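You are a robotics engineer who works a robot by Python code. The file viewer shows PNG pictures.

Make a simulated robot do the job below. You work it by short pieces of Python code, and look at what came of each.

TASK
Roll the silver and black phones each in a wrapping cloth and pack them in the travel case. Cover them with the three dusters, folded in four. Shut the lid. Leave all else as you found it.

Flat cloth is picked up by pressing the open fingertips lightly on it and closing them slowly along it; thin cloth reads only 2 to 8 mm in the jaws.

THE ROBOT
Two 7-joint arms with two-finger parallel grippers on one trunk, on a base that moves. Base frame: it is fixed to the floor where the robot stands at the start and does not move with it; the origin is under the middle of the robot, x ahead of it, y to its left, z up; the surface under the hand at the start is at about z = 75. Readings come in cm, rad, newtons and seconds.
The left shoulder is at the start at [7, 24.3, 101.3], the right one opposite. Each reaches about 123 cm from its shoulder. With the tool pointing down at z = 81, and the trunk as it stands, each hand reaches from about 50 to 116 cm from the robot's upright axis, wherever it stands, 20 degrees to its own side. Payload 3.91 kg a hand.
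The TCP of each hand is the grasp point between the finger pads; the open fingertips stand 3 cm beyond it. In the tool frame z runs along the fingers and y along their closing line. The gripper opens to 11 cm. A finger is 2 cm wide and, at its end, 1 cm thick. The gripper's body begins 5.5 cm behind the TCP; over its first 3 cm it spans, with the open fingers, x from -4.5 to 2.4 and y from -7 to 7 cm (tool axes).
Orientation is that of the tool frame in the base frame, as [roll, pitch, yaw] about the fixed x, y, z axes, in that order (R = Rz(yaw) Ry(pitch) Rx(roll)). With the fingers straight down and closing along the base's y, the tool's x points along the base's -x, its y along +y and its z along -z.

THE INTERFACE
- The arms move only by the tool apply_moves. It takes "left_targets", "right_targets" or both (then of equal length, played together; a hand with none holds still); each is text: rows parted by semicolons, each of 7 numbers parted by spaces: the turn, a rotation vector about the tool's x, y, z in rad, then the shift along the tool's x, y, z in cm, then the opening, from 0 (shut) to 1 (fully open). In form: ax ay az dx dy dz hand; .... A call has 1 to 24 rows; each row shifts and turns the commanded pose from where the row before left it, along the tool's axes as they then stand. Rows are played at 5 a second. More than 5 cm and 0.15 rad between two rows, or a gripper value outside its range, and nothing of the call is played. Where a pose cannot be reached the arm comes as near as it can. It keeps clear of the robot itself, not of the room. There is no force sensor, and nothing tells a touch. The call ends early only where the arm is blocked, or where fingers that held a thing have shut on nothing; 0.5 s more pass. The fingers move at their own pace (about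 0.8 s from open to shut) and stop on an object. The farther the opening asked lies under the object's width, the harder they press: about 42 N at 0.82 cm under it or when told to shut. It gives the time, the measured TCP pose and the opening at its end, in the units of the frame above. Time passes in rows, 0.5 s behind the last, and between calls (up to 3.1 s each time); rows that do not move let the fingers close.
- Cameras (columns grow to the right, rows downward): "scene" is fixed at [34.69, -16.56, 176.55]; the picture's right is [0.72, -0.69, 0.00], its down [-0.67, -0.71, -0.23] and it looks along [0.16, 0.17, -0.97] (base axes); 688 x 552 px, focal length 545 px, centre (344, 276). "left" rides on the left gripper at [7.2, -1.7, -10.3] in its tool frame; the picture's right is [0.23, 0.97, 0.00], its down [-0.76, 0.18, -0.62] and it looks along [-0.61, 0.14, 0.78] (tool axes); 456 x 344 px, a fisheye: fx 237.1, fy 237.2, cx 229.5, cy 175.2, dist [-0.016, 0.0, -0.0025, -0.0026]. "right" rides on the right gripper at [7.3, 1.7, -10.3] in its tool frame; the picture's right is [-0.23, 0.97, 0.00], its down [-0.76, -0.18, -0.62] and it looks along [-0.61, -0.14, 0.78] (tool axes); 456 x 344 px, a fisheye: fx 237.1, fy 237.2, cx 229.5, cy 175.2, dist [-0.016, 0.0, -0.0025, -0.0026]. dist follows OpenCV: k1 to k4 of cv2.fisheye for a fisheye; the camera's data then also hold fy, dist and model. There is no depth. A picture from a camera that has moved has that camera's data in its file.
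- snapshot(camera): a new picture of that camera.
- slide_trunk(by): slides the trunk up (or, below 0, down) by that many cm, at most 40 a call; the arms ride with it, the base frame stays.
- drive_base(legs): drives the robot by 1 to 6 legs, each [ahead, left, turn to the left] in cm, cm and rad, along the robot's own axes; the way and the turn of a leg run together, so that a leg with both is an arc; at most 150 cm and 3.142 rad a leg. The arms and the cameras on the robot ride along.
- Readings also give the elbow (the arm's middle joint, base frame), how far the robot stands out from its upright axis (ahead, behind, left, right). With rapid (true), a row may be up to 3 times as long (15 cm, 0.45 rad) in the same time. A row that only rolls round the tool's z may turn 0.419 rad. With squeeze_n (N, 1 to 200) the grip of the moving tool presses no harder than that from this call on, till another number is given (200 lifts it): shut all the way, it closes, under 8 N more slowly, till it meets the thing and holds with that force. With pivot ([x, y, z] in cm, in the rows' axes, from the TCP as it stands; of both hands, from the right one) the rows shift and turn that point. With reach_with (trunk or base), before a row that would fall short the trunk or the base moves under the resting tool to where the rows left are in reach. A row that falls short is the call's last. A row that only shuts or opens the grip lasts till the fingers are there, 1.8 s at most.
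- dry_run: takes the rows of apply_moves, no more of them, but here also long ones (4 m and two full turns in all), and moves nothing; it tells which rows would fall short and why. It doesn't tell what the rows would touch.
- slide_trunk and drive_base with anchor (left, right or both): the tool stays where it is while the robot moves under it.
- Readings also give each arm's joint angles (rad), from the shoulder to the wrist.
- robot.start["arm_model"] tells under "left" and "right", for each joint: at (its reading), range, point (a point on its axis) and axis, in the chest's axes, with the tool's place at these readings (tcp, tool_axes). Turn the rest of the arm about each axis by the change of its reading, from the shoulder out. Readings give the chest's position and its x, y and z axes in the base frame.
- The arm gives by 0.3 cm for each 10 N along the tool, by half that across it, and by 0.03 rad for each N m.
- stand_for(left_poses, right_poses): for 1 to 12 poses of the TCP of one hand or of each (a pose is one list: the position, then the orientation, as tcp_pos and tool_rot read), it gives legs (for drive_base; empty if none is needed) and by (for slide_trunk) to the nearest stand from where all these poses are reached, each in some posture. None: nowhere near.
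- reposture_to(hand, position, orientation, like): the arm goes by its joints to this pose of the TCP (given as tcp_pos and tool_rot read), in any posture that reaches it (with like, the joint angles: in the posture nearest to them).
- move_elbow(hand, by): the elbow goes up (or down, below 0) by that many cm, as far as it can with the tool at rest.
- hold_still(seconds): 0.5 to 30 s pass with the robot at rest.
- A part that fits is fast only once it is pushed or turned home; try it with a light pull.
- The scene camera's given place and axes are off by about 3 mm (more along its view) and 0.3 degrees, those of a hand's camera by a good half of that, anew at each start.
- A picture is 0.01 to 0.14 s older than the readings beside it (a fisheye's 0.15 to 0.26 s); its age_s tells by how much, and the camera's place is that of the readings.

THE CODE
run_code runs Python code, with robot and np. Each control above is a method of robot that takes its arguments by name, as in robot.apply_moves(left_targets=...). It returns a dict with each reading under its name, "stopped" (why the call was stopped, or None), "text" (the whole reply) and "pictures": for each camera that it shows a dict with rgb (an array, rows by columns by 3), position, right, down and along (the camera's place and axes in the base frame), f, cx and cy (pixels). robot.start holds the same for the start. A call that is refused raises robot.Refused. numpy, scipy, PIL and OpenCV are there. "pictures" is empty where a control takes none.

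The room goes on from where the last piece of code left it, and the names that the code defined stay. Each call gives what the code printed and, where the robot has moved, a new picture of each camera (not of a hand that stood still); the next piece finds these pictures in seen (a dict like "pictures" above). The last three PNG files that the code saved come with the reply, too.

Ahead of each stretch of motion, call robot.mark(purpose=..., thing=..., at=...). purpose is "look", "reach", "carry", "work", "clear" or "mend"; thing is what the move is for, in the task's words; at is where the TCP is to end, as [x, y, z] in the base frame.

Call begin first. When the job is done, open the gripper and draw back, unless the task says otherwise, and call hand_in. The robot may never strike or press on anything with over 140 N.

Request:
begin()

```text
The code runs in /workdir/runs/start0.
t: 0.0
left_tcp_pos: [79.77, 24.18, 90.45]
left_tool_rot: [3.141, 0.0, -3.142]
left_finger_gap: 11.0
left_joint angles: [1.63, 0.831, -1.484, 1.754, 1.627, -1.688, 0.929]
left_elbow: [46.1, 61.7, 104.0]
right_tcp_pos: [69.17, -29.22, 96.46]
right_tool_rot: [-3.142, -0.002, 3.142]
right_finger_gap: 11.0
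right_joint angles: [1.824, 1.016, -1.588, 1.988, -1.375, 1.693, -2.161]
right_elbow: [37.6, -68.3, 109.2]
trunk travel left (down, up): [-45.8, 48.2]
robot x, y, heading: [0.06, 0.01, -0.001]
stands out: [86.0, 27.0, 70.0, 77.0]
chest position: [0.96, -0.05, 101.24]
chest axes: [[1.0, 0.0001, -0.0095], [-0.0001, 1.0, 0.0005], [0.0095, -0.0005, 1.0]]
at 0 s; pictures: scene, right, left
```

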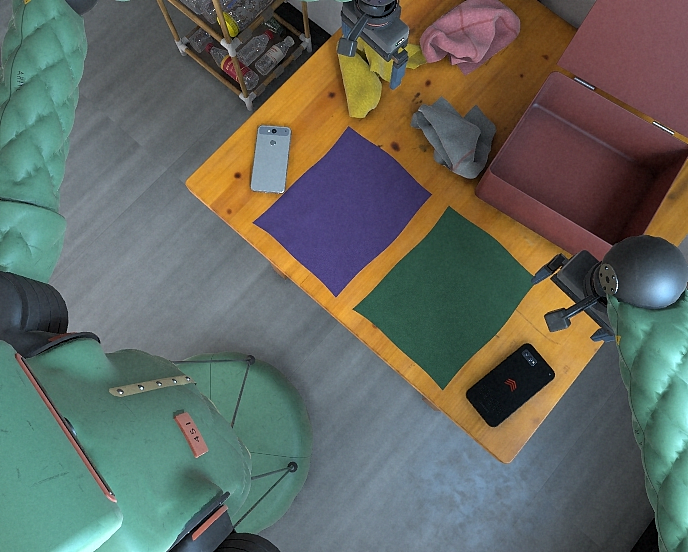

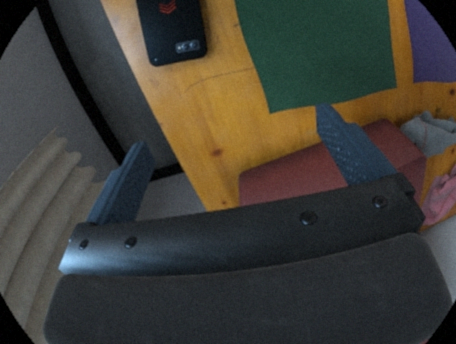

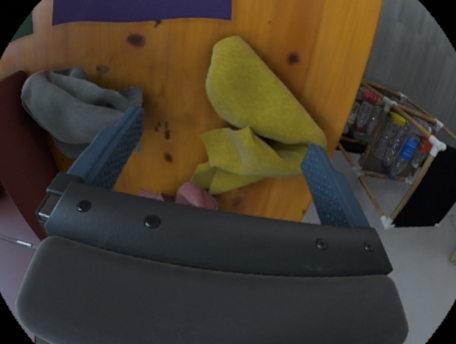

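```python
import numpy as np, cv2, json
from PIL import Image
print(robot.start.keys())
for k,v in robot.start.items():
    if k!='pictures': print(k, v)
for k,p in robot.start['pictures'].items():
    print(k,{a:b for a,b in p.items() if a!='rgb'})
im=robot.start['pictures']['scene']['rgb']
Image.fromarray(im).resize((688*2,552*2),Image.LANCZOS).save('scene0.png')
print([m for m in dir(robot) if not m.startswith('_')])
```

```text
dict_keys(['stopped', 'text', 't', 'left_tcp_pos', 'left_tool_rot', 'left_finger_gap', 'left_joint angles', 'left_elbow', 'right_tcp_pos', 'right_tool_rot', 'right_finger_gap', 'right_joint angles', 'right_elbow', 'trunk travel left (down, up)', 'robot x, y, heading', 'stands out', 'chest position', 'chest axes', 'pictures', 'arm_model'])
stopped None
text t: 0.0
left_tcp_pos: [79.77, 24.18, 90.45]
left_tool_rot: [3.141, 0.0, -3.142]
left_finger_gap: 11.0
left_joint angles: [1.63, 0.831, -1.484, 1.754, 1.627, -1.688, 0.929]
left_elbow: [46.1, 61.7, 104.0]
right_tcp_pos: [69.17, -29.22, 96.46]
right_tool_rot: [-3.142, -0.002, 3.142]
right_finger_gap: 11.0
right_joint angles: [1.824, 1.016, -1.588, 1.988, -1.375, 1.693, -2.161]
right_elbow: [37.6, -68.3, 109.2]
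trunk travel left (down, up): [-45.8, 48.2]
robot x, y, heading: [0.06, 0.01, -0.001]
stands out: [86.0, 27.0, 70.0, 77.0]
chest position: [0.96, -0.05, 101.24]
chest axes: [[1.0, 0.0001, -0.0095], [-0.0001, 1.0, 0.0005], [0.0095, -0.0005, 1.0]]
t 0.0
left_tcp_pos [79.77, 24.18, 90.45]
left_tool_rot [3.141, 0.0, -3.142]
left_finger_gap 11.0
left_joint angles [1.63, 0.831, -1.484, 1.754, 1.627, -1.688, 0.929]
left_elbow [46.1, 61.7, 104.0]
right_tcp_pos [69.17, -29.22, 96.46]
right_tool_rot [-3.142, -0.002, 3.142]
right_finger_gap 11.0
right_joint angles [1.824, 1.016, -1.588, 1.988, -1.375, 1.693, -2.161]
right_elbow [37.6, -68.3, 109.2]
trunk travel left (down, up) [-45.8, 48.2]
robot x, y, heading [0.06, 0.01, -0.001]
stands out [86.0, 27.0, 70.0, 77.0]
chest position [0.96, -0.05, 101.24]
chest axes [[1.0, 0.0001, -0.0095], [-0.0001, 1.0, 0.0005], [0.0095, -0.0005, 1.0]]
arm_model {'left': {'at': [1.62979, 0.83008, -1.48266, 1.75336, 1.627, -1.68756, 0.92764], 'range': [[-1.15192, 2.96706], [-0.40143, 2.56563], [-2.56563, 2.56563], [0.03491, 2.51327], [-2.86234, 2.86234], [-2.00713, 2.00713], [-3.00197, 3.00197]], 'point': [[6.04, 15.64, 0.12], [6.04, 24.3, 0.12], [16.96, 36.27, 0.86], [45.15, 61.71, 3.11], [57.57, 51.26, 5.41], [77.7, 24.27, 9.75], [77.8, 24.27, 4.25]], 'axis': [[0.0, -1.0, 0.0005], [-0.0684, 0.0005, 0.9977], [-0.6733, -0.738, -0.0458], [0.1329, -0.0599, -0.9893], [-0.593, 0.795, -0.1278], [-0.8004, -0.5993, -0.0145], [-0.0184, 0.0004, 0.9998]], 'slides': [False, False, False, False, False, False, False], 'tcp': [78.05, 24.26, -9.25], 'tool_axes': [[-0.9998, 0.0005, -0.0184], [0.0005, 1.0, -0.0004], [0.0184, -0.0004, -0.9998]]}, 'right': {'at': [1.82335, 1.01631, -1.58755, 1.98741, -1.37567, 1.69297, -2.16019], 'range': [[-1.15192, 2.96706], [-0.40143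, 2.56563], [-2.56563, 2.56563], [0.03491, 2.51327], [-2.86234, 2.86234], [-2.00713, 2.00713], [-3.00197, 3.00197]], 'point': [[6.04, -15.54, 0.14], [6.04, -24.2, 0.14], [14.29, -37.99, 2.36], [36.6, -68.22, 8.3], [48.34, -57.13, 11.16], [66.98, -29.11, 15.61], [67.08, -29.11, 10.11]], 'axis': [[0.0, -1.0, 0.0005], [0.2591, -0.0005, -0.9659], [0.5085, -0.8501, 0.1368], [-0.2452, 0.0093, 0.9694], [0.5491, 0.8255, 0.131], [-0.8314, 0.5555, -0.0156], [0.0181, -0.001, -0.9998]], 'slides': [False, False, False, False, False, False, False], 'tcp': [67.32, -29.13, -3.39], 'tool_axes': [[-0.9998, -0.0004, -0.0181], [-0.0004, 1.0, -0.001], [0.0181, -0.001, -0.9998]]}}
scene {'position': array([ 34.69, -16.56, 176.55]), 'right': array([ 0.7247, -0.689 ,  0.    ]), 'down': array([-0.6706, -0.7054, -0.2296]), 'along': array([ 0.1582,  0.1664, -0.9733]), 'f': 544.7, 'cx': 344.0, 'cy': 276.0, 'age_s': 0.017}
right {'position': array([ 61.92, -27.6 , 106.77]), 'right': array([ 0.2273,  0.9739, -0.0018]), 'down': array([ 0.762 , -0.1767,  0.623 ]), 'along': array([ 0.6065, -0.143 , -0.7822]), 'f': 237.1, 'cx': 229.5, 'cy': 175.2, 'fy': 237.2, 'dist': array([-0.016 ,  0.    , -0.0025, -0.0026]), 'model': 'fisheye', 'age_s': 0.235}
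left {'position': array([ 72.45,  22.59, 100.78]), 'right': array([-2.261e-01,  9.741e-01, -9.000e-04]), 'down': array([0.7621, 0.1775, 0.6227]), 'along': array([ 0.6067,  0.1401, -0.7825]), 'f': 237.1, 'cx': 229.5, 'cy': 175.2, 'fy': 237.2, 'dist': array([-0.016 ,  0.    , -0.0025, -0.0026]), 'model': 'fisheye', 'age_s': 0.24}
['Refused', 'start']
at 0 s; pictures: scene0.png
```

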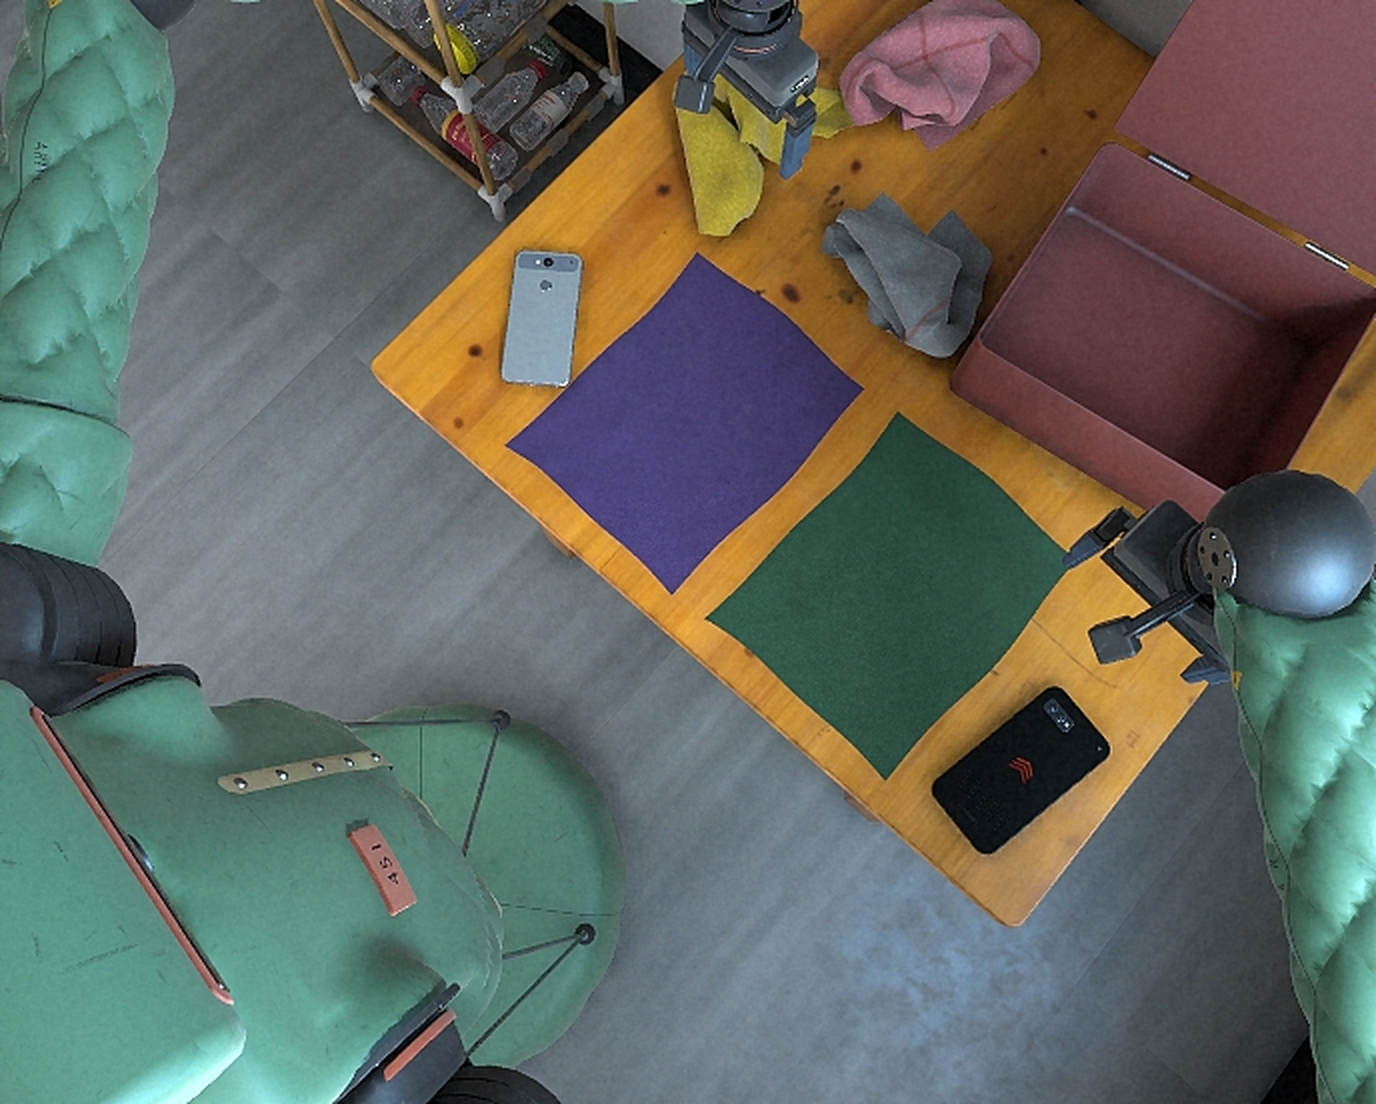

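```python
from scipy.spatial.transform import Rotation as Rot
def proj(p,P):
    P=np.asarray(P,float); d=P-p['position']
    x=d@p['right']; y=d@p['down']; z=d@p['along']
    if p.get('model')=='fisheye':
        r=np.hypot(x,y)+1e-9; th=np.arctan2(r,z); k=p['dist']
        td=th*(1+k[0]*th**2+k[1]*th**4+k[2]*th**6+k[3]*th**8)
        u=p['cx']+p['f']*td*x/r; v=p['cy']+p['fy']*td*y/r
        u=np.where(th>1.35,-1e4,u)
        return np.stack([u,v],-1)
    return np.stack([p['cx']+p['f']*x/z,p['cy']+p['f']*y/z],-1)
def ray(p,u,v):
    if p.get('model')=='fisheye':
        a=(u-p['cx'])/p['f']; b=(v-p['cy'])/p['fy']; td=np.hypot(a,b)+1e-9; th=td; k=p['dist']
        for _ in range(20): th=td/(1+k[0]*th**2+k[1]*th**4+k[2]*th**6+k[3]*th**8)
        d=np.sin(th)*(a/td*p['right']+b/td*p['down'])+np.cos(th)*p['along']
    else:
        d=(u-p['cx'])/p['f']*p['right']+(v-p['cy'])/p['f']*p['down']+p['along']
    return d/np.linalg.norm(d)
def hit(p,u,v,z=75):
    d=ray(p,u,v); return p['position']+d*(z-p['position'][2])/d[2]
def tri(*obs):
    A=np.zeros((3,3));b=np.zeros(3)
    for p,u,v in obs:
        d=ray(p,u,v);M=np.eye(3)-np.outer(d,d);A+=M;b+=M@p['position']
    X=np.linalg.solve(A,b)
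    return X,[np.linalg.norm(np.cross(X-p['position'],ray(p,u,v))).round(2) for p,u,v in obs]
def ortho(p,x0=35,x1=115,y0=-50,y1=50,z=75,s=12,name=None,grid=5,gain=1.0,marks=None):
    xs=x1-(np.arange(int((x1-x0)*s))+.5)/s; ys=y1-(np.arange(int((y1-y0)*s))+.5)/s
    X,Y=np.meshgrid(xs,ys,indexing='ij')
    uv=proj(p,np.stack([X,Y,np.full_like(X,z)],-1)).astype(np.float32)
    o=cv2.remap(p['rgb'],uv[...,0],uv[...,1],cv2.INTER_CUBIC)
    if gain!=1: o=(255*(o/255.)**(1/gain)).astype(np.uint8)
    o=np.ascontiguousarray(o)
    if grid:
        g=o.copy()
        for x in range(int(np.ceil(x0/grid))*grid,int(x1)+1,grid):
            r=int((x1-x)*s); cv2.line(g,(0,r),(o.shape[1],r),(255,255,255),1)
        for y in range(int(np.ceil(y0/grid))*grid,int(y1)+1,grid):
            c=int((y1-y)*s); cv2.line(g,(c,0),(c,o.shape[0]),(255,255,255),1)
        o=cv2.addWeighted(o,.78,g,.22,0)
        for x in range(int(np.ceil(x0/grid))*grid,int(x1)+1,grid):
            cv2.putText(o,str(x),(2,int((x1-x)*s)+4),0,.45,(0,255,255),1)
        for y in range(int(np.ceil(y0/grid))*grid,int(y1)+1,grid):
            cv2.putText(o,str(y),(int((y1-y)*s)-10,12),0,.45,(0,255,255),1)
    if marks is not None:
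        for m in marks: cv2.circle(o,(int((y1-m[1])*s),int((x1-m[0])*s)),4,(255,0,0),1)
    if name: Image.fromarray(o).save(name)
    return o
def zoom(p,u0,v0,u1,v1,k,name,gain=1.0,pts=None):
    im=p['rgb'][v0:v1,u0:u1]
    if gain!=1: im=(255*(im/255.)**(1/gain)).astype(np.uint8)
    o=cv2.resize(im,None,fx=k,fy=k,interpolation=cv2.INTER_CUBIC)
    st=10 if k>=5 else 20
    for u in range((u0//st+1)*st,u1,st):
        c=int((u-u0+.5)*k); cv2.line(o,(c,0),(c,6),(0,255,255),1); cv2.putText(o,str(u),(c-12,18),0,.38,(0,255,255),1)
    for v in range((v0//st+1)*st,v1,st):
        r=int((v-v0+.5)*k); cv2.line(o,(0,r),(6,r),(0,255,255),1); cv2.putText(o,str(v),(8,r+4),0,.38,(0,255,255),1)
    if pts is not None:
        for q in proj(p,np.array(pts,float)): cv2.circle(o,(int((q[0]-u0+.5)*k),int((q[1]-v0+.5)*k)),4,(255,0,0),1)
    if name: Image.fromarray(o).save(name)
    return o
S0=robot.start['pictures']
ortho(S0['scene'],35,125,-50,55,name='o_scene.png')
zoom(S0['left'],0,0,456,344,3,'l0.png',1.3)
zoom(S0['right'],0,0,456,344,3,'r0.png',1.3)
```

```text
at 0 s; pictures: o_scene.png, l0.png, r0.png
```

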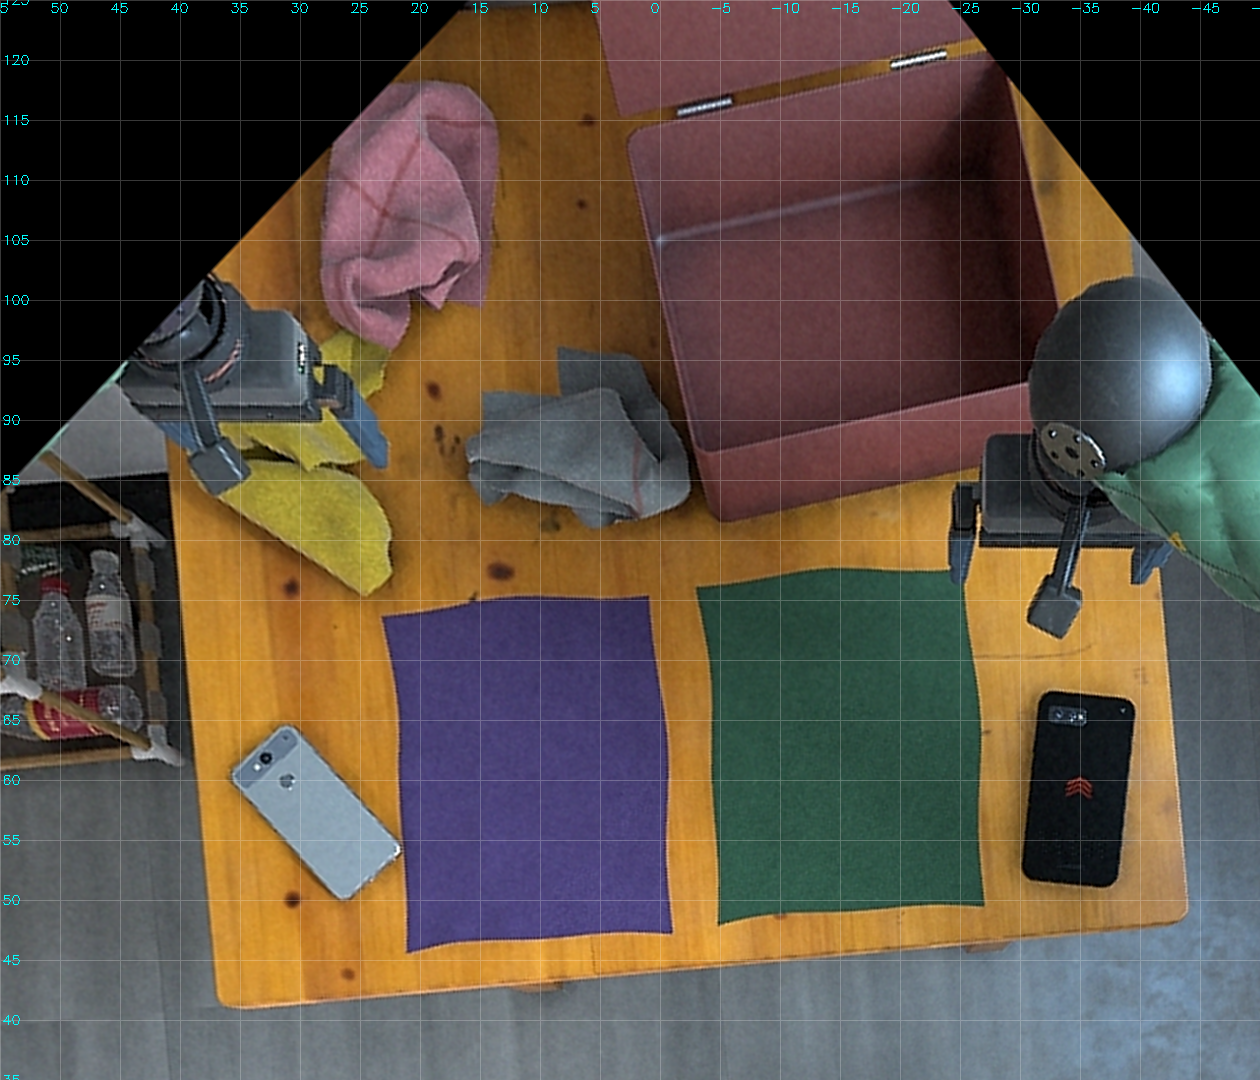

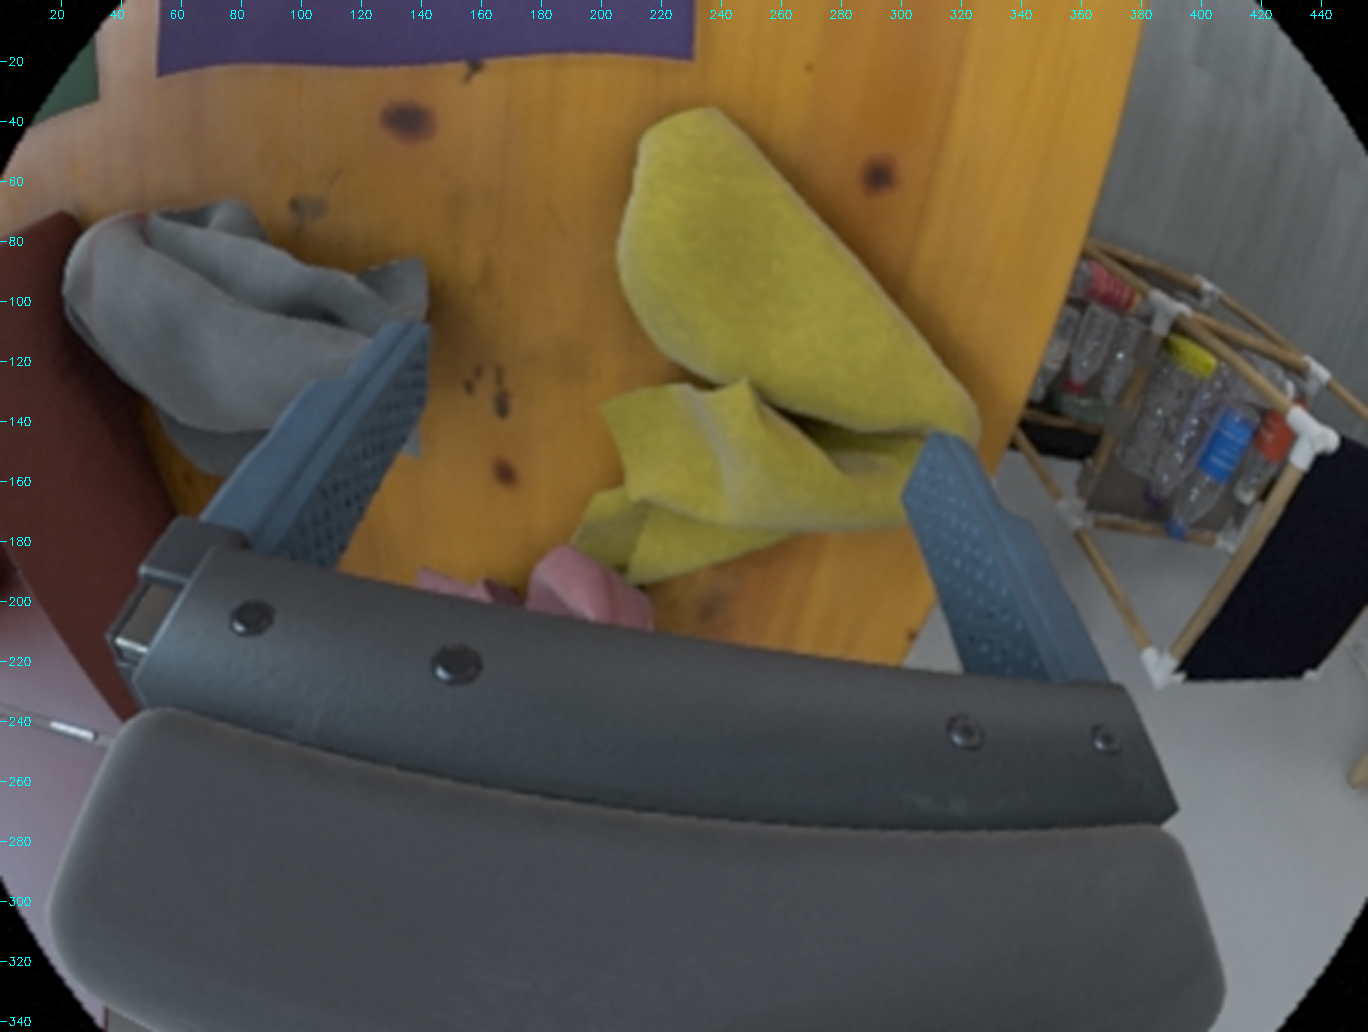

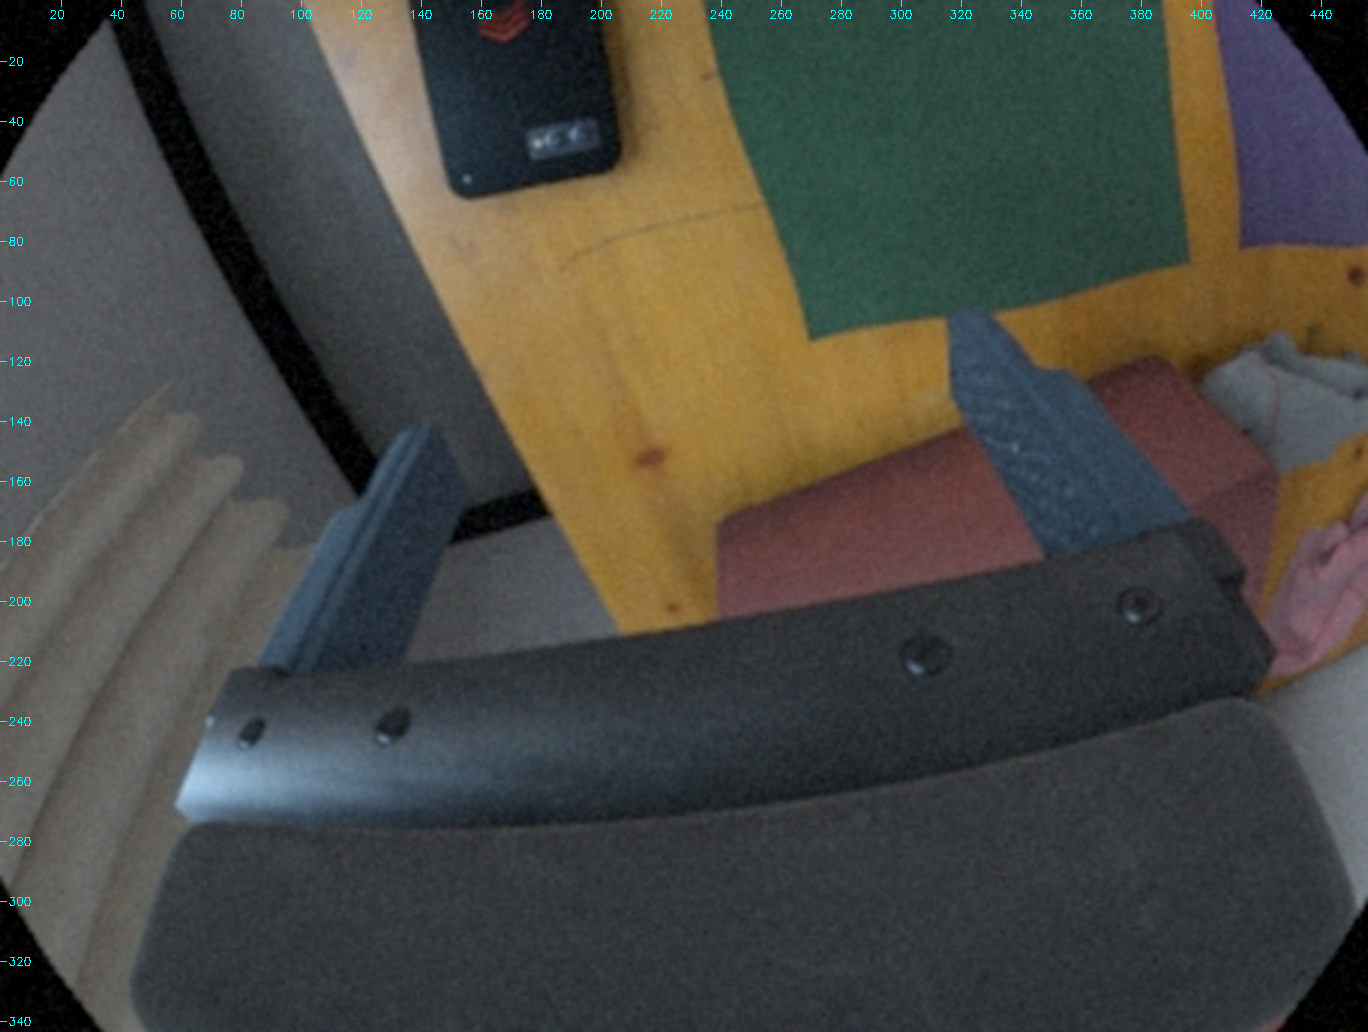

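```python
a=ortho(S0['left'],50,105,-10,45,s=11)
b=ortho(S0['scene'],50,105,-10,45,s=11)
Image.fromarray(np.hstack([a,b])).save('c1.png')
a=ortho(S0['right'],50,105,-48,7,s=11)
b=ortho(S0['scene'],50,105,-48,7,s=11)
Image.fromarray(np.hstack([a,b])).save('c2.png')
sc,L,R=S0['scene'],S0['left'],S0['right']
print(tri((sc,348.5,126),(L,231,19.5)))
print(tri((sc,431.5,194),(L,52,25),(R,413,82.5)))
print(tri((sc,395.3,146),(L,135.5,39.5)))
print(tri((sc,331.5,94.5),(L,292.5,57.5)))
print(tri((sc,427.7,82.3),(L,167.5,157)))
print(tri((sc,448.7,205.5),(R,396,87)))
zoom(sc,440,0,688,300,4,'case.png',1.4)
```

```text
(array([72.84841902, 22.60271573, 76.5645492 ]), [np.float64(0.24), np.float64(0.24)])
(array([74.58203303,  0.80983459, 75.26791806]), [np.float64(0.59), np.float64(0.19), np.float64(0.41)])
(array([76.64156849, 13.13099046, 75.88080307]), [np.float64(0.41), np.float64(0.41)])
(array([74.69476308, 29.19888887, 78.24492259]), [np.float64(0.02), np.float64(0.02)])
(array([91.72975654, 18.53625362, 75.32672142]), [np.float64(0.57), np.float64(0.57)])
(array([75.43039487, -3.12275696, 75.14780438]), [np.float64(0.52), np.float64(0.52)])
at 0 s; pictures: c1.png, c2.png, case.png
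```

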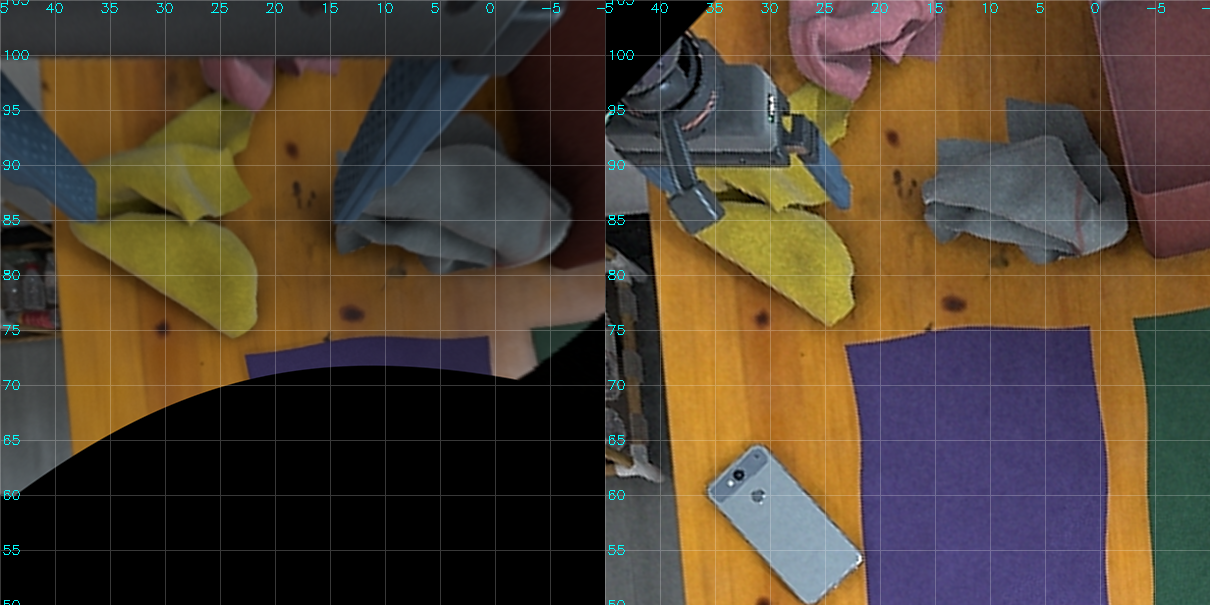

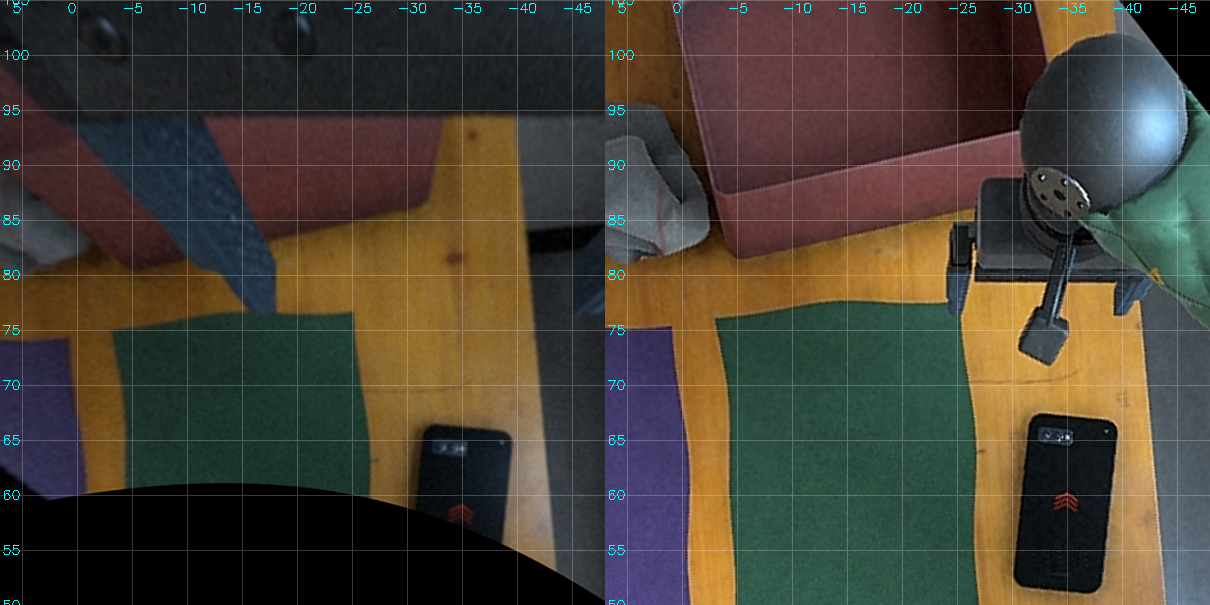

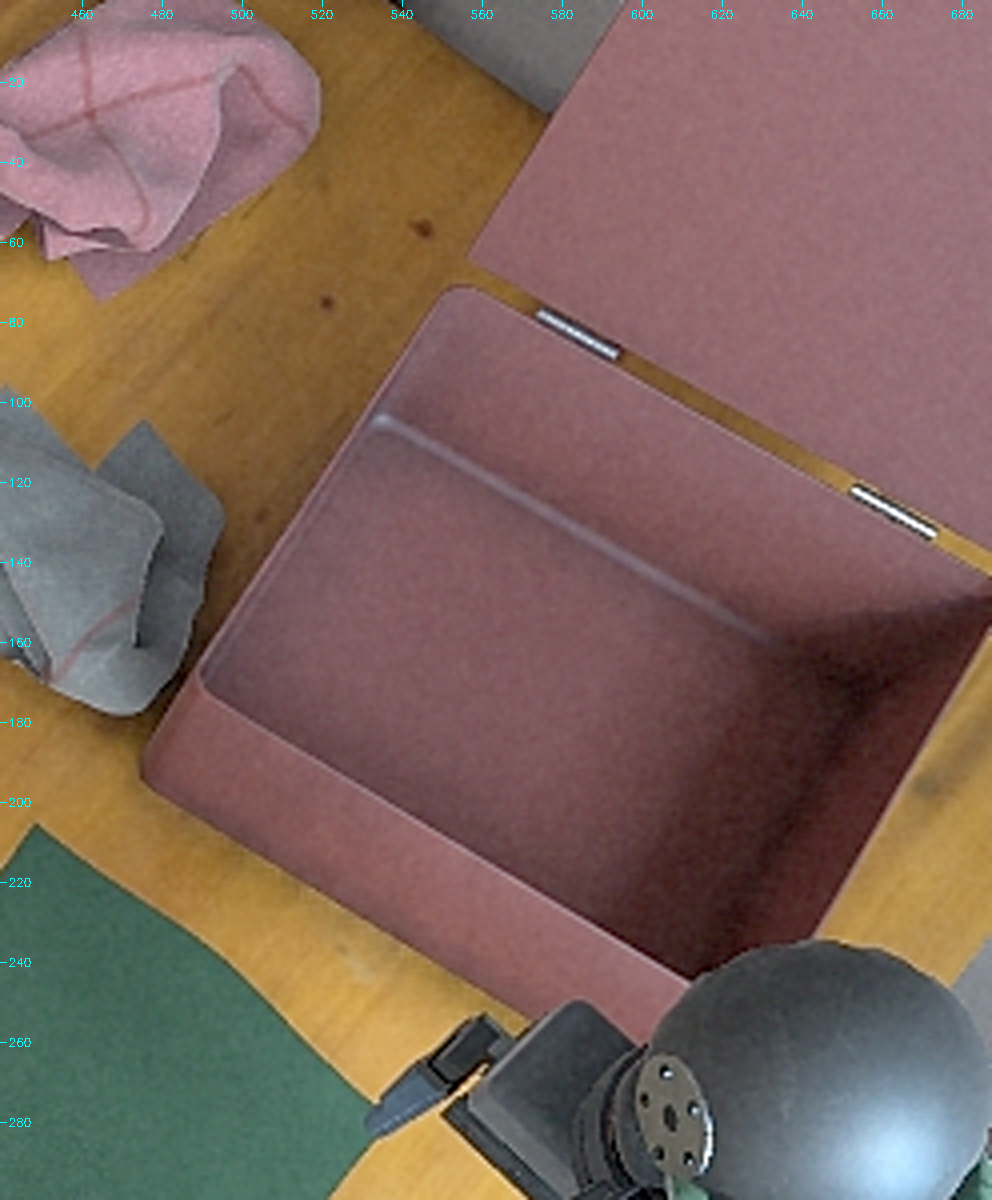

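```python
def RotM(rpy): return Rot.from_euler('xyz',rpy).as_matrix()
def fingerpts(st,h,gap=None):
    p=np.array(st[h+'_tcp_pos']);Rm=RotM(st[h+'_tool_rot']);g=st[h+'_finger_gap'] if gap is None else gap
    return np.array([p+Rm@np.array([x,s*(g/2+t),3]) for s in(-1,1) for x in(-1,1) for t in(0,1)])
st=robot.start
a=zoom(sc,330,0,420,100,8,None,1.4,fingerpts(st,'left'))
b=zoom(sc,520,245,620,345,8,None,1.4,fingerpts(st,'right'))
Image.fromarray(np.hstack([a,b])).save('c1.png')
a=zoom(L,80,80,360,220,4,None,1.4,fingerpts(st,'left'))
b=zoom(R,100,80,380,220,4,None,1.4,fingerpts(st,'right'))
Image.fromarray(np.vstack([a,b])).save('c2.png')
print(robot.dry_run(left_targets="0 0 0 33 -4 12 1"))
print(robot.dry_run(right_targets="0 0 1.57 21 5 18 1"))
```

```text
{'stopped': None, 'text': 'every row is in reach', 'every row is in reach': '', 'pictures': {}}
{'stopped': None, 'text': 'every row is in reach', 'every row is in reach': '', 'pictures': {}}
at 0 s; pictures: scene, c1.png, c2.png
```

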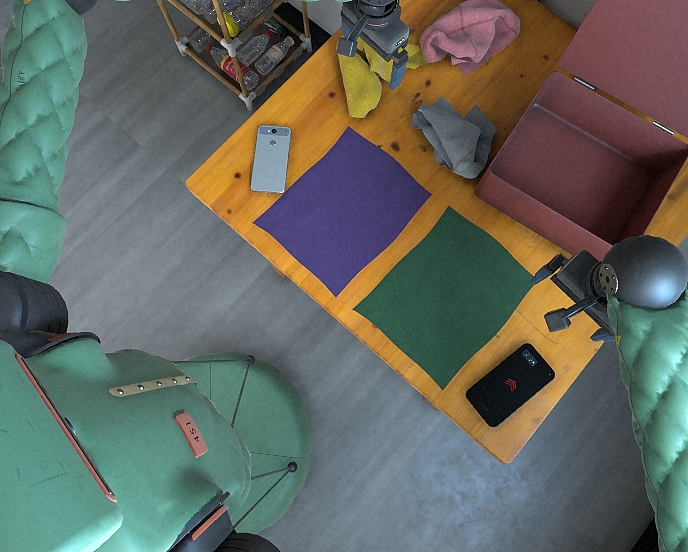

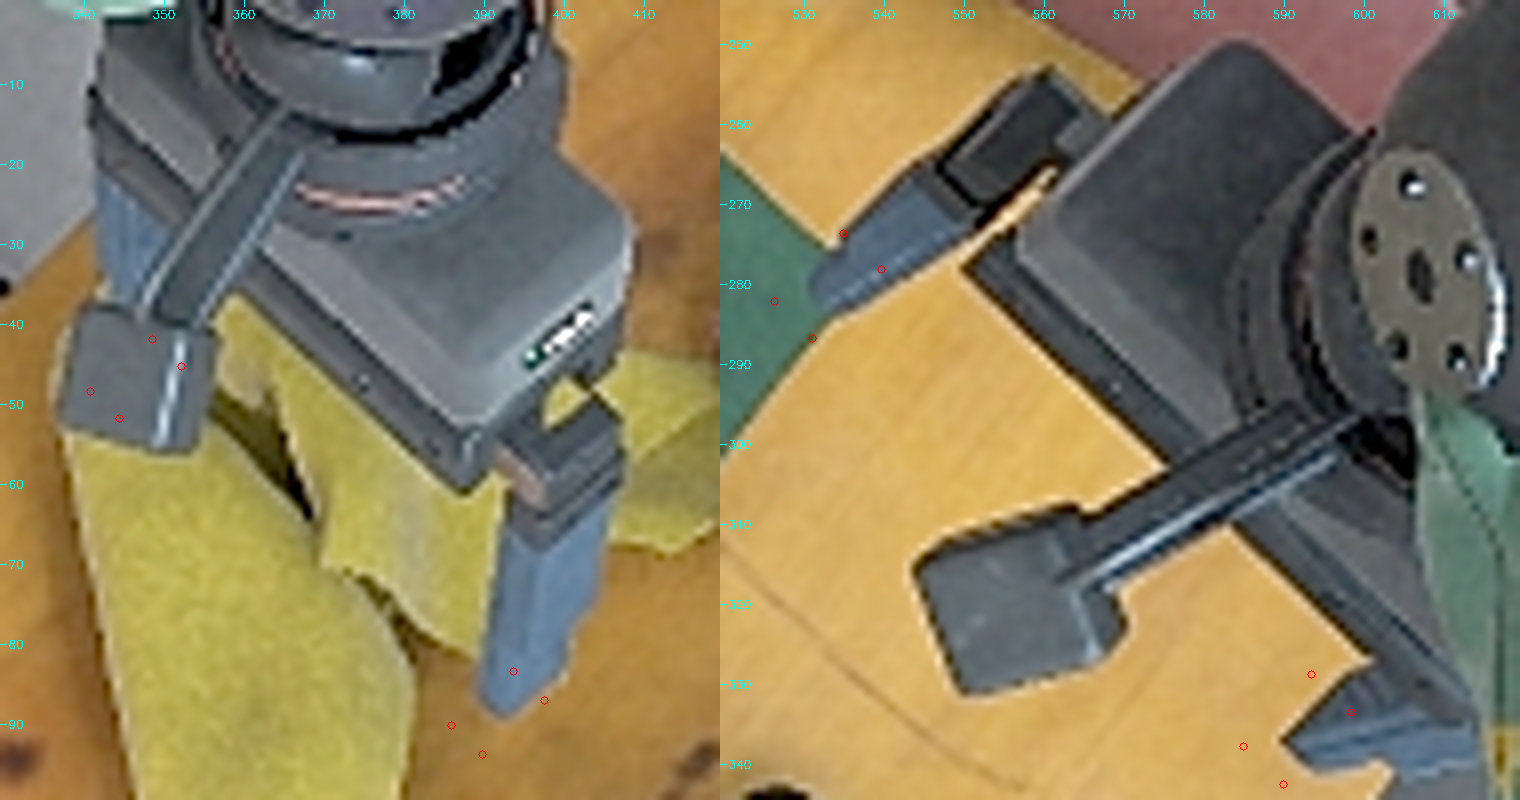

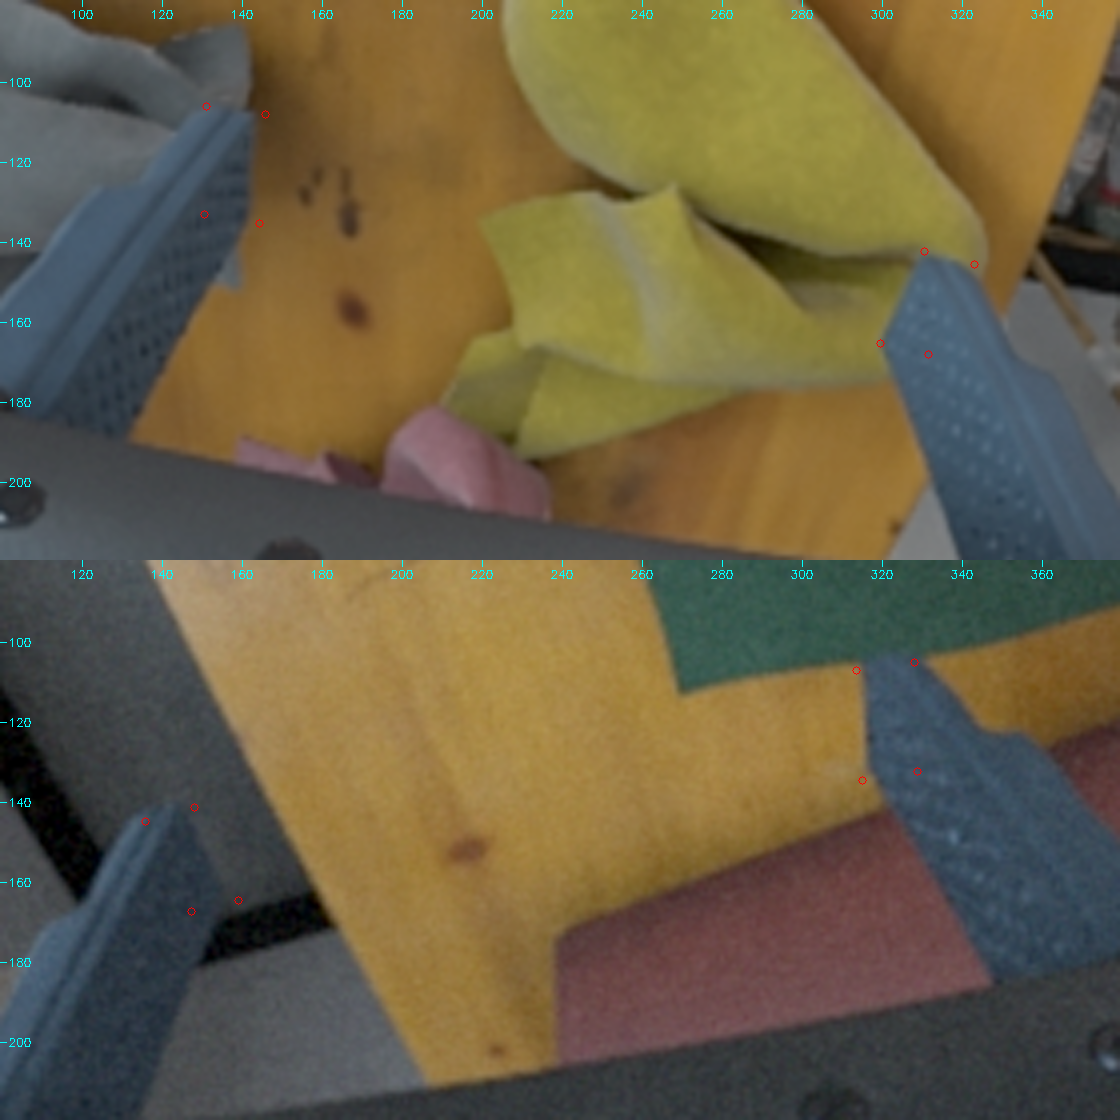

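```python
from scipy.optimize import least_squares
def match(pa,pb,c,r=2.5,z=75,s=16,sr=2):
    A=ortho(pa,c[0]-r,c[0]+r,c[1]-r,c[1]+r,z,s,grid=0).astype(np.float32)
    B=ortho(pb,c[0]-r-sr,c[0]+r+sr,c[1]-r-sr,c[1]+r+sr,z,s,grid=0).astype(np.float32)
    m=cv2.matchTemplate(cv2.GaussianBlur(B,(0,0),1.5),cv2.GaussianBlur(A,(0,0),1.5),cv2.TM_CCOEFF_NORMED)
    i,j=np.unravel_index(m.argmax(),m.shape)
    return np.array([c[0]+sr-i/s,c[1]+sr-j/s,z]),m.max()
OBS=[]
for pa,nm,cs in [(L,'left',[(73.3,22.2),(74.6,0.6),(76.5,12.5),(75.2,29.8),(91.4,18),(87.3,17.5),(80.3,8.5)]),(R,'right',[(75,-3.3),(74.2,0.2),(76.5,12.5),(69.4,-26),(63,-26.5),(63,-4)])]:
    for c in cs:
        q,sco=match(pa,sc,c,r=1.4)
        print(nm,c,(q[:2]-c).round(2),round(sco,2))
        if sco>.8: OBS.append((nm,pa,proj(pa,[c[0],c[1],75]),proj(sc,q)))
def corr(p,e):
    q=dict(p);Q=Rot.from_rotvec(e[3:]).as_matrix()
    q['position']=p['position']+e[:3]
    for k in('right','down','along'): q[k]=Q@p[k]
    return q
def res(x):
    s2=corr(sc,x[:6]);r=[]
    for nm,pa,ua,us in OBS:
        p2=corr(pa,x[6:12] if nm=='left' else x[12:18])
        r+=list((hit(p2,*ua,x[18])-hit(s2,*us,x[18]))[:2]/.1)
    r+=list(x[:3]/.3)+list(x[3:6]/.0052)
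    for o in(6,12): r+=list(x[o:o+3]/.17)+list(x[o+3:o+6]/.003)
    r.append((x[18]-75)/.7)
    return np.array(r)
x0=np.zeros(19);x0[18]=75
f=least_squares(res,x0);print(f.x.round(3),f.cost, np.sqrt(np.diag(np.linalg.inv(f.jac.T@f.jac)))[18])
ESC=f.x[:6].copy()
```

```text
left (73.3, 22.2) [0.88 0.38] 0.95
left (74.6, 0.6) [0.88 0.38] 0.88
left (76.5, 12.5) [0.88 0.25] 0.99
left (75.2, 29.8) [0.88 0.5 ] 0.98
left (91.4, 18) [1.12 0.38] 0.99
left (87.3, 17.5) [1.06 0.38] 0.97
left (80.3, 8.5) [0.94 0.25] 0.94
right (75, -3.3) [1.06 0.12] 0.98
right (74.2, 0.2) [1.06 0.25] 0.97
right (76.5, 12.5) [1.12 0.44] 0.98
right (69.4, -26) [ 0.88 -0.12] 0.99
right (63, -26.5) [ 0.81 -0.06] 0.99
right (63, -4) [1.06 0.06] 0.98
[-5.7000e-02  6.7000e-02 -2.6200e-01 -2.0000e-03  6.0000e-03  1.0000e-03
 -2.2000e-02  1.0000e-01  8.0000e-03  2.0000e-03 -1.0000e-03  0.0000e+00
  4.1000e-02 -1.2200e-01  8.0000e-02  1.0000e-03 -2.0000e-03 -1.0000e-03
  7.4938e+01] 6.026007266421225 0.18727788091766248
at 0 s; pictures: none, as the robot has not moved
```

```python
ZT=75.0
def fixsc(p): return corr(p,ESC)
def snap(c='scene'):
    r=robot.snapshot(camera=c); p=r['pictures'][c]
    return fixsc(p) if c=='scene' else p
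D0=np.diag([-1.,1,-1])
def Rz(a): return Rot.from_rotvec([0,0,a]).as_matrix()
def down(psi,lean=0,ldir=0):
    # psi: yaw in deg (0: closing along y, camera toward the robot); lean: fingers point toward heading ldir by lean deg
    d=np.radians(ldir); ax=np.array([np.sin(d),-np.cos(d),0])
    return Rot.from_rotvec(ax*np.radians(lean)).as_matrix()@Rz(np.radians(psi))@D0
ST=dict(robot.start)
CMD={h:[np.array(ST[h+'_tcp_pos']),RotM(ST[h+'_tool_rot']),11.0] for h in('left','right')}
AM=robot.start['arm_model']
def fk(h,q,st=None):
    st=st or ST; m=AM[h]; T=np.eye(4); pts=[];axs=[]
    for i in range(7):
        a=np.array(m['axis'][i]);p=np.array(m['point'][i]);a=a/np.linalg.norm(a)
        pts.append(T[:3,:3]@p+T[:3,3]);axs.append(T[:3,:3]@a)
        Q=Rot.from_rotvec(a*(q[i]-m['at'][i])).as_matrix();M=np.eye(4);M[:3,:3]=Q;M[:3,3]=p-Q@p;T=T@M
    C=np.array(st['chest axes']).T;c=np.array(st['chest position'])
    P=C@(T[:3,:3]@np.array(m['tcp'])+T[:3,3])+c;Rm=C@T[:3,:3]@np.array(m['tool_axes']).T
    return P,Rm,np.array(pts)@C.T+c,np.array(axs)@C.T
def ikstep(h,q,P,Rm,st=None,n=8):
    q=np.array(q,float)
    for _ in range(n):
        p,r,pts,axs=fk(h,q,st)
        e=np.r_[(P-p)/50,Rot.from_matrix(Rm@r.T).as_rotvec()]
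        J=np.vstack([np.cross(axs,p-pts).T/50,axs.T])
        q+=J.T@np.linalg.solve(J@J.T+1e-4*np.eye(6),e)
    return q
def plan(h,wps,start=None):
    # wps: (pos,R,gap[,speed cm/row[,min rows]]) ; None keeps the value
    p,r,g=start or CMD[h]; out=[]
    for w in wps:
        P=p if w[0] is None else np.array(w[0],float);Rm=r if w[1] is None else w[1];G=g if w[2] is None else w[2]
        v=w[3] if len(w)>3 and w[3] else 4.0
        rv=Rot.from_matrix(r.T@Rm).as_rotvec()
        pure=np.linalg.norm(rv[:2])<1e-6 and np.linalg.norm(P-p)<1e-6
        n=int(max(np.ceil(np.linalg.norm(P-p)/v-1e-6),np.ceil(np.linalg.norm(rv)/(.4 if pure else .145)),w[4] if len(w)>4 else 1))
        for i in range(1,n+1):
            t=i/n; out.append((p+(P-p)*t,r@Rot.from_rotvec(rv*t).as_matrix(),g+(G-g)*t))
        p,r,g=P,Rm,G
    return out
def rows(seq,start):
    p,r,g=start;o=[]
    for P,Rm,G in seq:
        a=Rot.from_matrix(r.T@Rm).as_rotvec();d=r.T@(P-p)
        o.append(' '.join('%.5f'%x for x in list(a)+list(d)+[min(1,max(0,G/11))]));p,r=P,Rm
    return '; '.join(o)
def report(r):
    s='t %.1f stop %s'%(r.get('t',-1),r['stopped'])
    for h in('left','right'):
        if h+'_tcp_pos' in r:
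            e=np.array(r[h+'_tcp_pos'])-CMD[h][0];ea=Rot.from_matrix(RotM(r[h+'_tool_rot'])@CMD[h][1].T).magnitude()
            s+='\n %s %s err %s %.3f gap %s q %s elb %s'%(h[0],r[h+'_tcp_pos'],e.round(2),ea,r.get(h+'_finger_gap'),np.round(r.get(h+'_joint angles',[]),2).tolist(),r.get(h+'_elbow'))
    print(s)
def sync(h):
    CMD[h][0]=np.array(ST[h+'_tcp_pos']);CMD[h][1]=RotM(ST[h+'_tool_rot'])
PICS={}
def run(Ls=None,Rs=None,quiet=False,**kw):
    n=max(len(Ls or []),len(Rs or []));S={}
    for h,s in(('left',Ls),('right',Rs)):
        if s: S[h]=list(s)+[s[-1]]*(n-len(s))
    k=int(np.ceil(n/24));m=int(np.ceil(n/k))
    for i in range(0,n,m):
        a={h+'_targets':rows(s[i:i+m],CMD[h]) for h,s in S.items()}
        r=robot.apply_moves(**a,**kw);ST.update({x:y for x,y in r.items() if x!='pictures'})
        for c,p in r['pictures'].items(): PICS[c]=fixsc(p) if c=='scene' else p
        for h,s in S.items(): CMD[h]=list(s[i:i+m][-1])
        bad=r['stopped'] or any(np.linalg.norm(np.array(r[h+'_tcp_pos'])-CMD[h][0])>1.5 for h in S)
        if bad:
            print(r['text']);report(r)
            for h in S: sync(h)
            raise RuntimeError('stopped')
    if not quiet: report(r)
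    return r
def check(Ls=None,Rs=None,st=None):
    for h,s in(('left',Ls),('right',Rs)):
        if not s: continue
        q=np.array((st or ST)[h+'_joint angles']);Q=[]
        for P,Rm,G in s: q=ikstep(h,q,P,Rm,st,4);Q.append(q)
        Q=np.array(Q);rg=np.array(AM[h]['range'])
        print(h,len(s),'margin',np.minimum(Q-rg[:,0],rg[:,1]-Q).min(0).round(2),'end',q.round(2),'elbow',fk(h,q,st)[2][3].round())
def dry(Ls=None,Rs=None):
    n=max(len(Ls or []),len(Rs or []));idx=np.unique(np.linspace(0,n-1,min(n,24)).round().astype(int));a={}
    for h,s in(('left',Ls),('right',Rs)):
        if s: s=list(s)+[s[-1]]*(n-len(s));a[h+'_targets']=rows([s[i] for i in idx],CMD[h])
    print(robot.dry_run(**a)['text'])
print(fk('left',ST['left_joint angles'])[0],fk('right',ST['right_joint angles'])[0])
SC0=fixsc(sc)
ortho(SC0,40,82,-45,40,z=75.1,s=16,name='o1.png')
a=ortho(SC0,46,68,17,39,z=75.8,s=28);b=ortho(SC0,47,69,-45,-23,z=75.8,s=28,gain=1.5)
Image.fromarray(np.hstack([a,b])).save('c1.png')
```

```text
[78.88358175 24.2877571  91.20286873] [ 68.2196828  -29.13568554  97.20807519]
at 0 s; pictures: o1.png, c1.png
```

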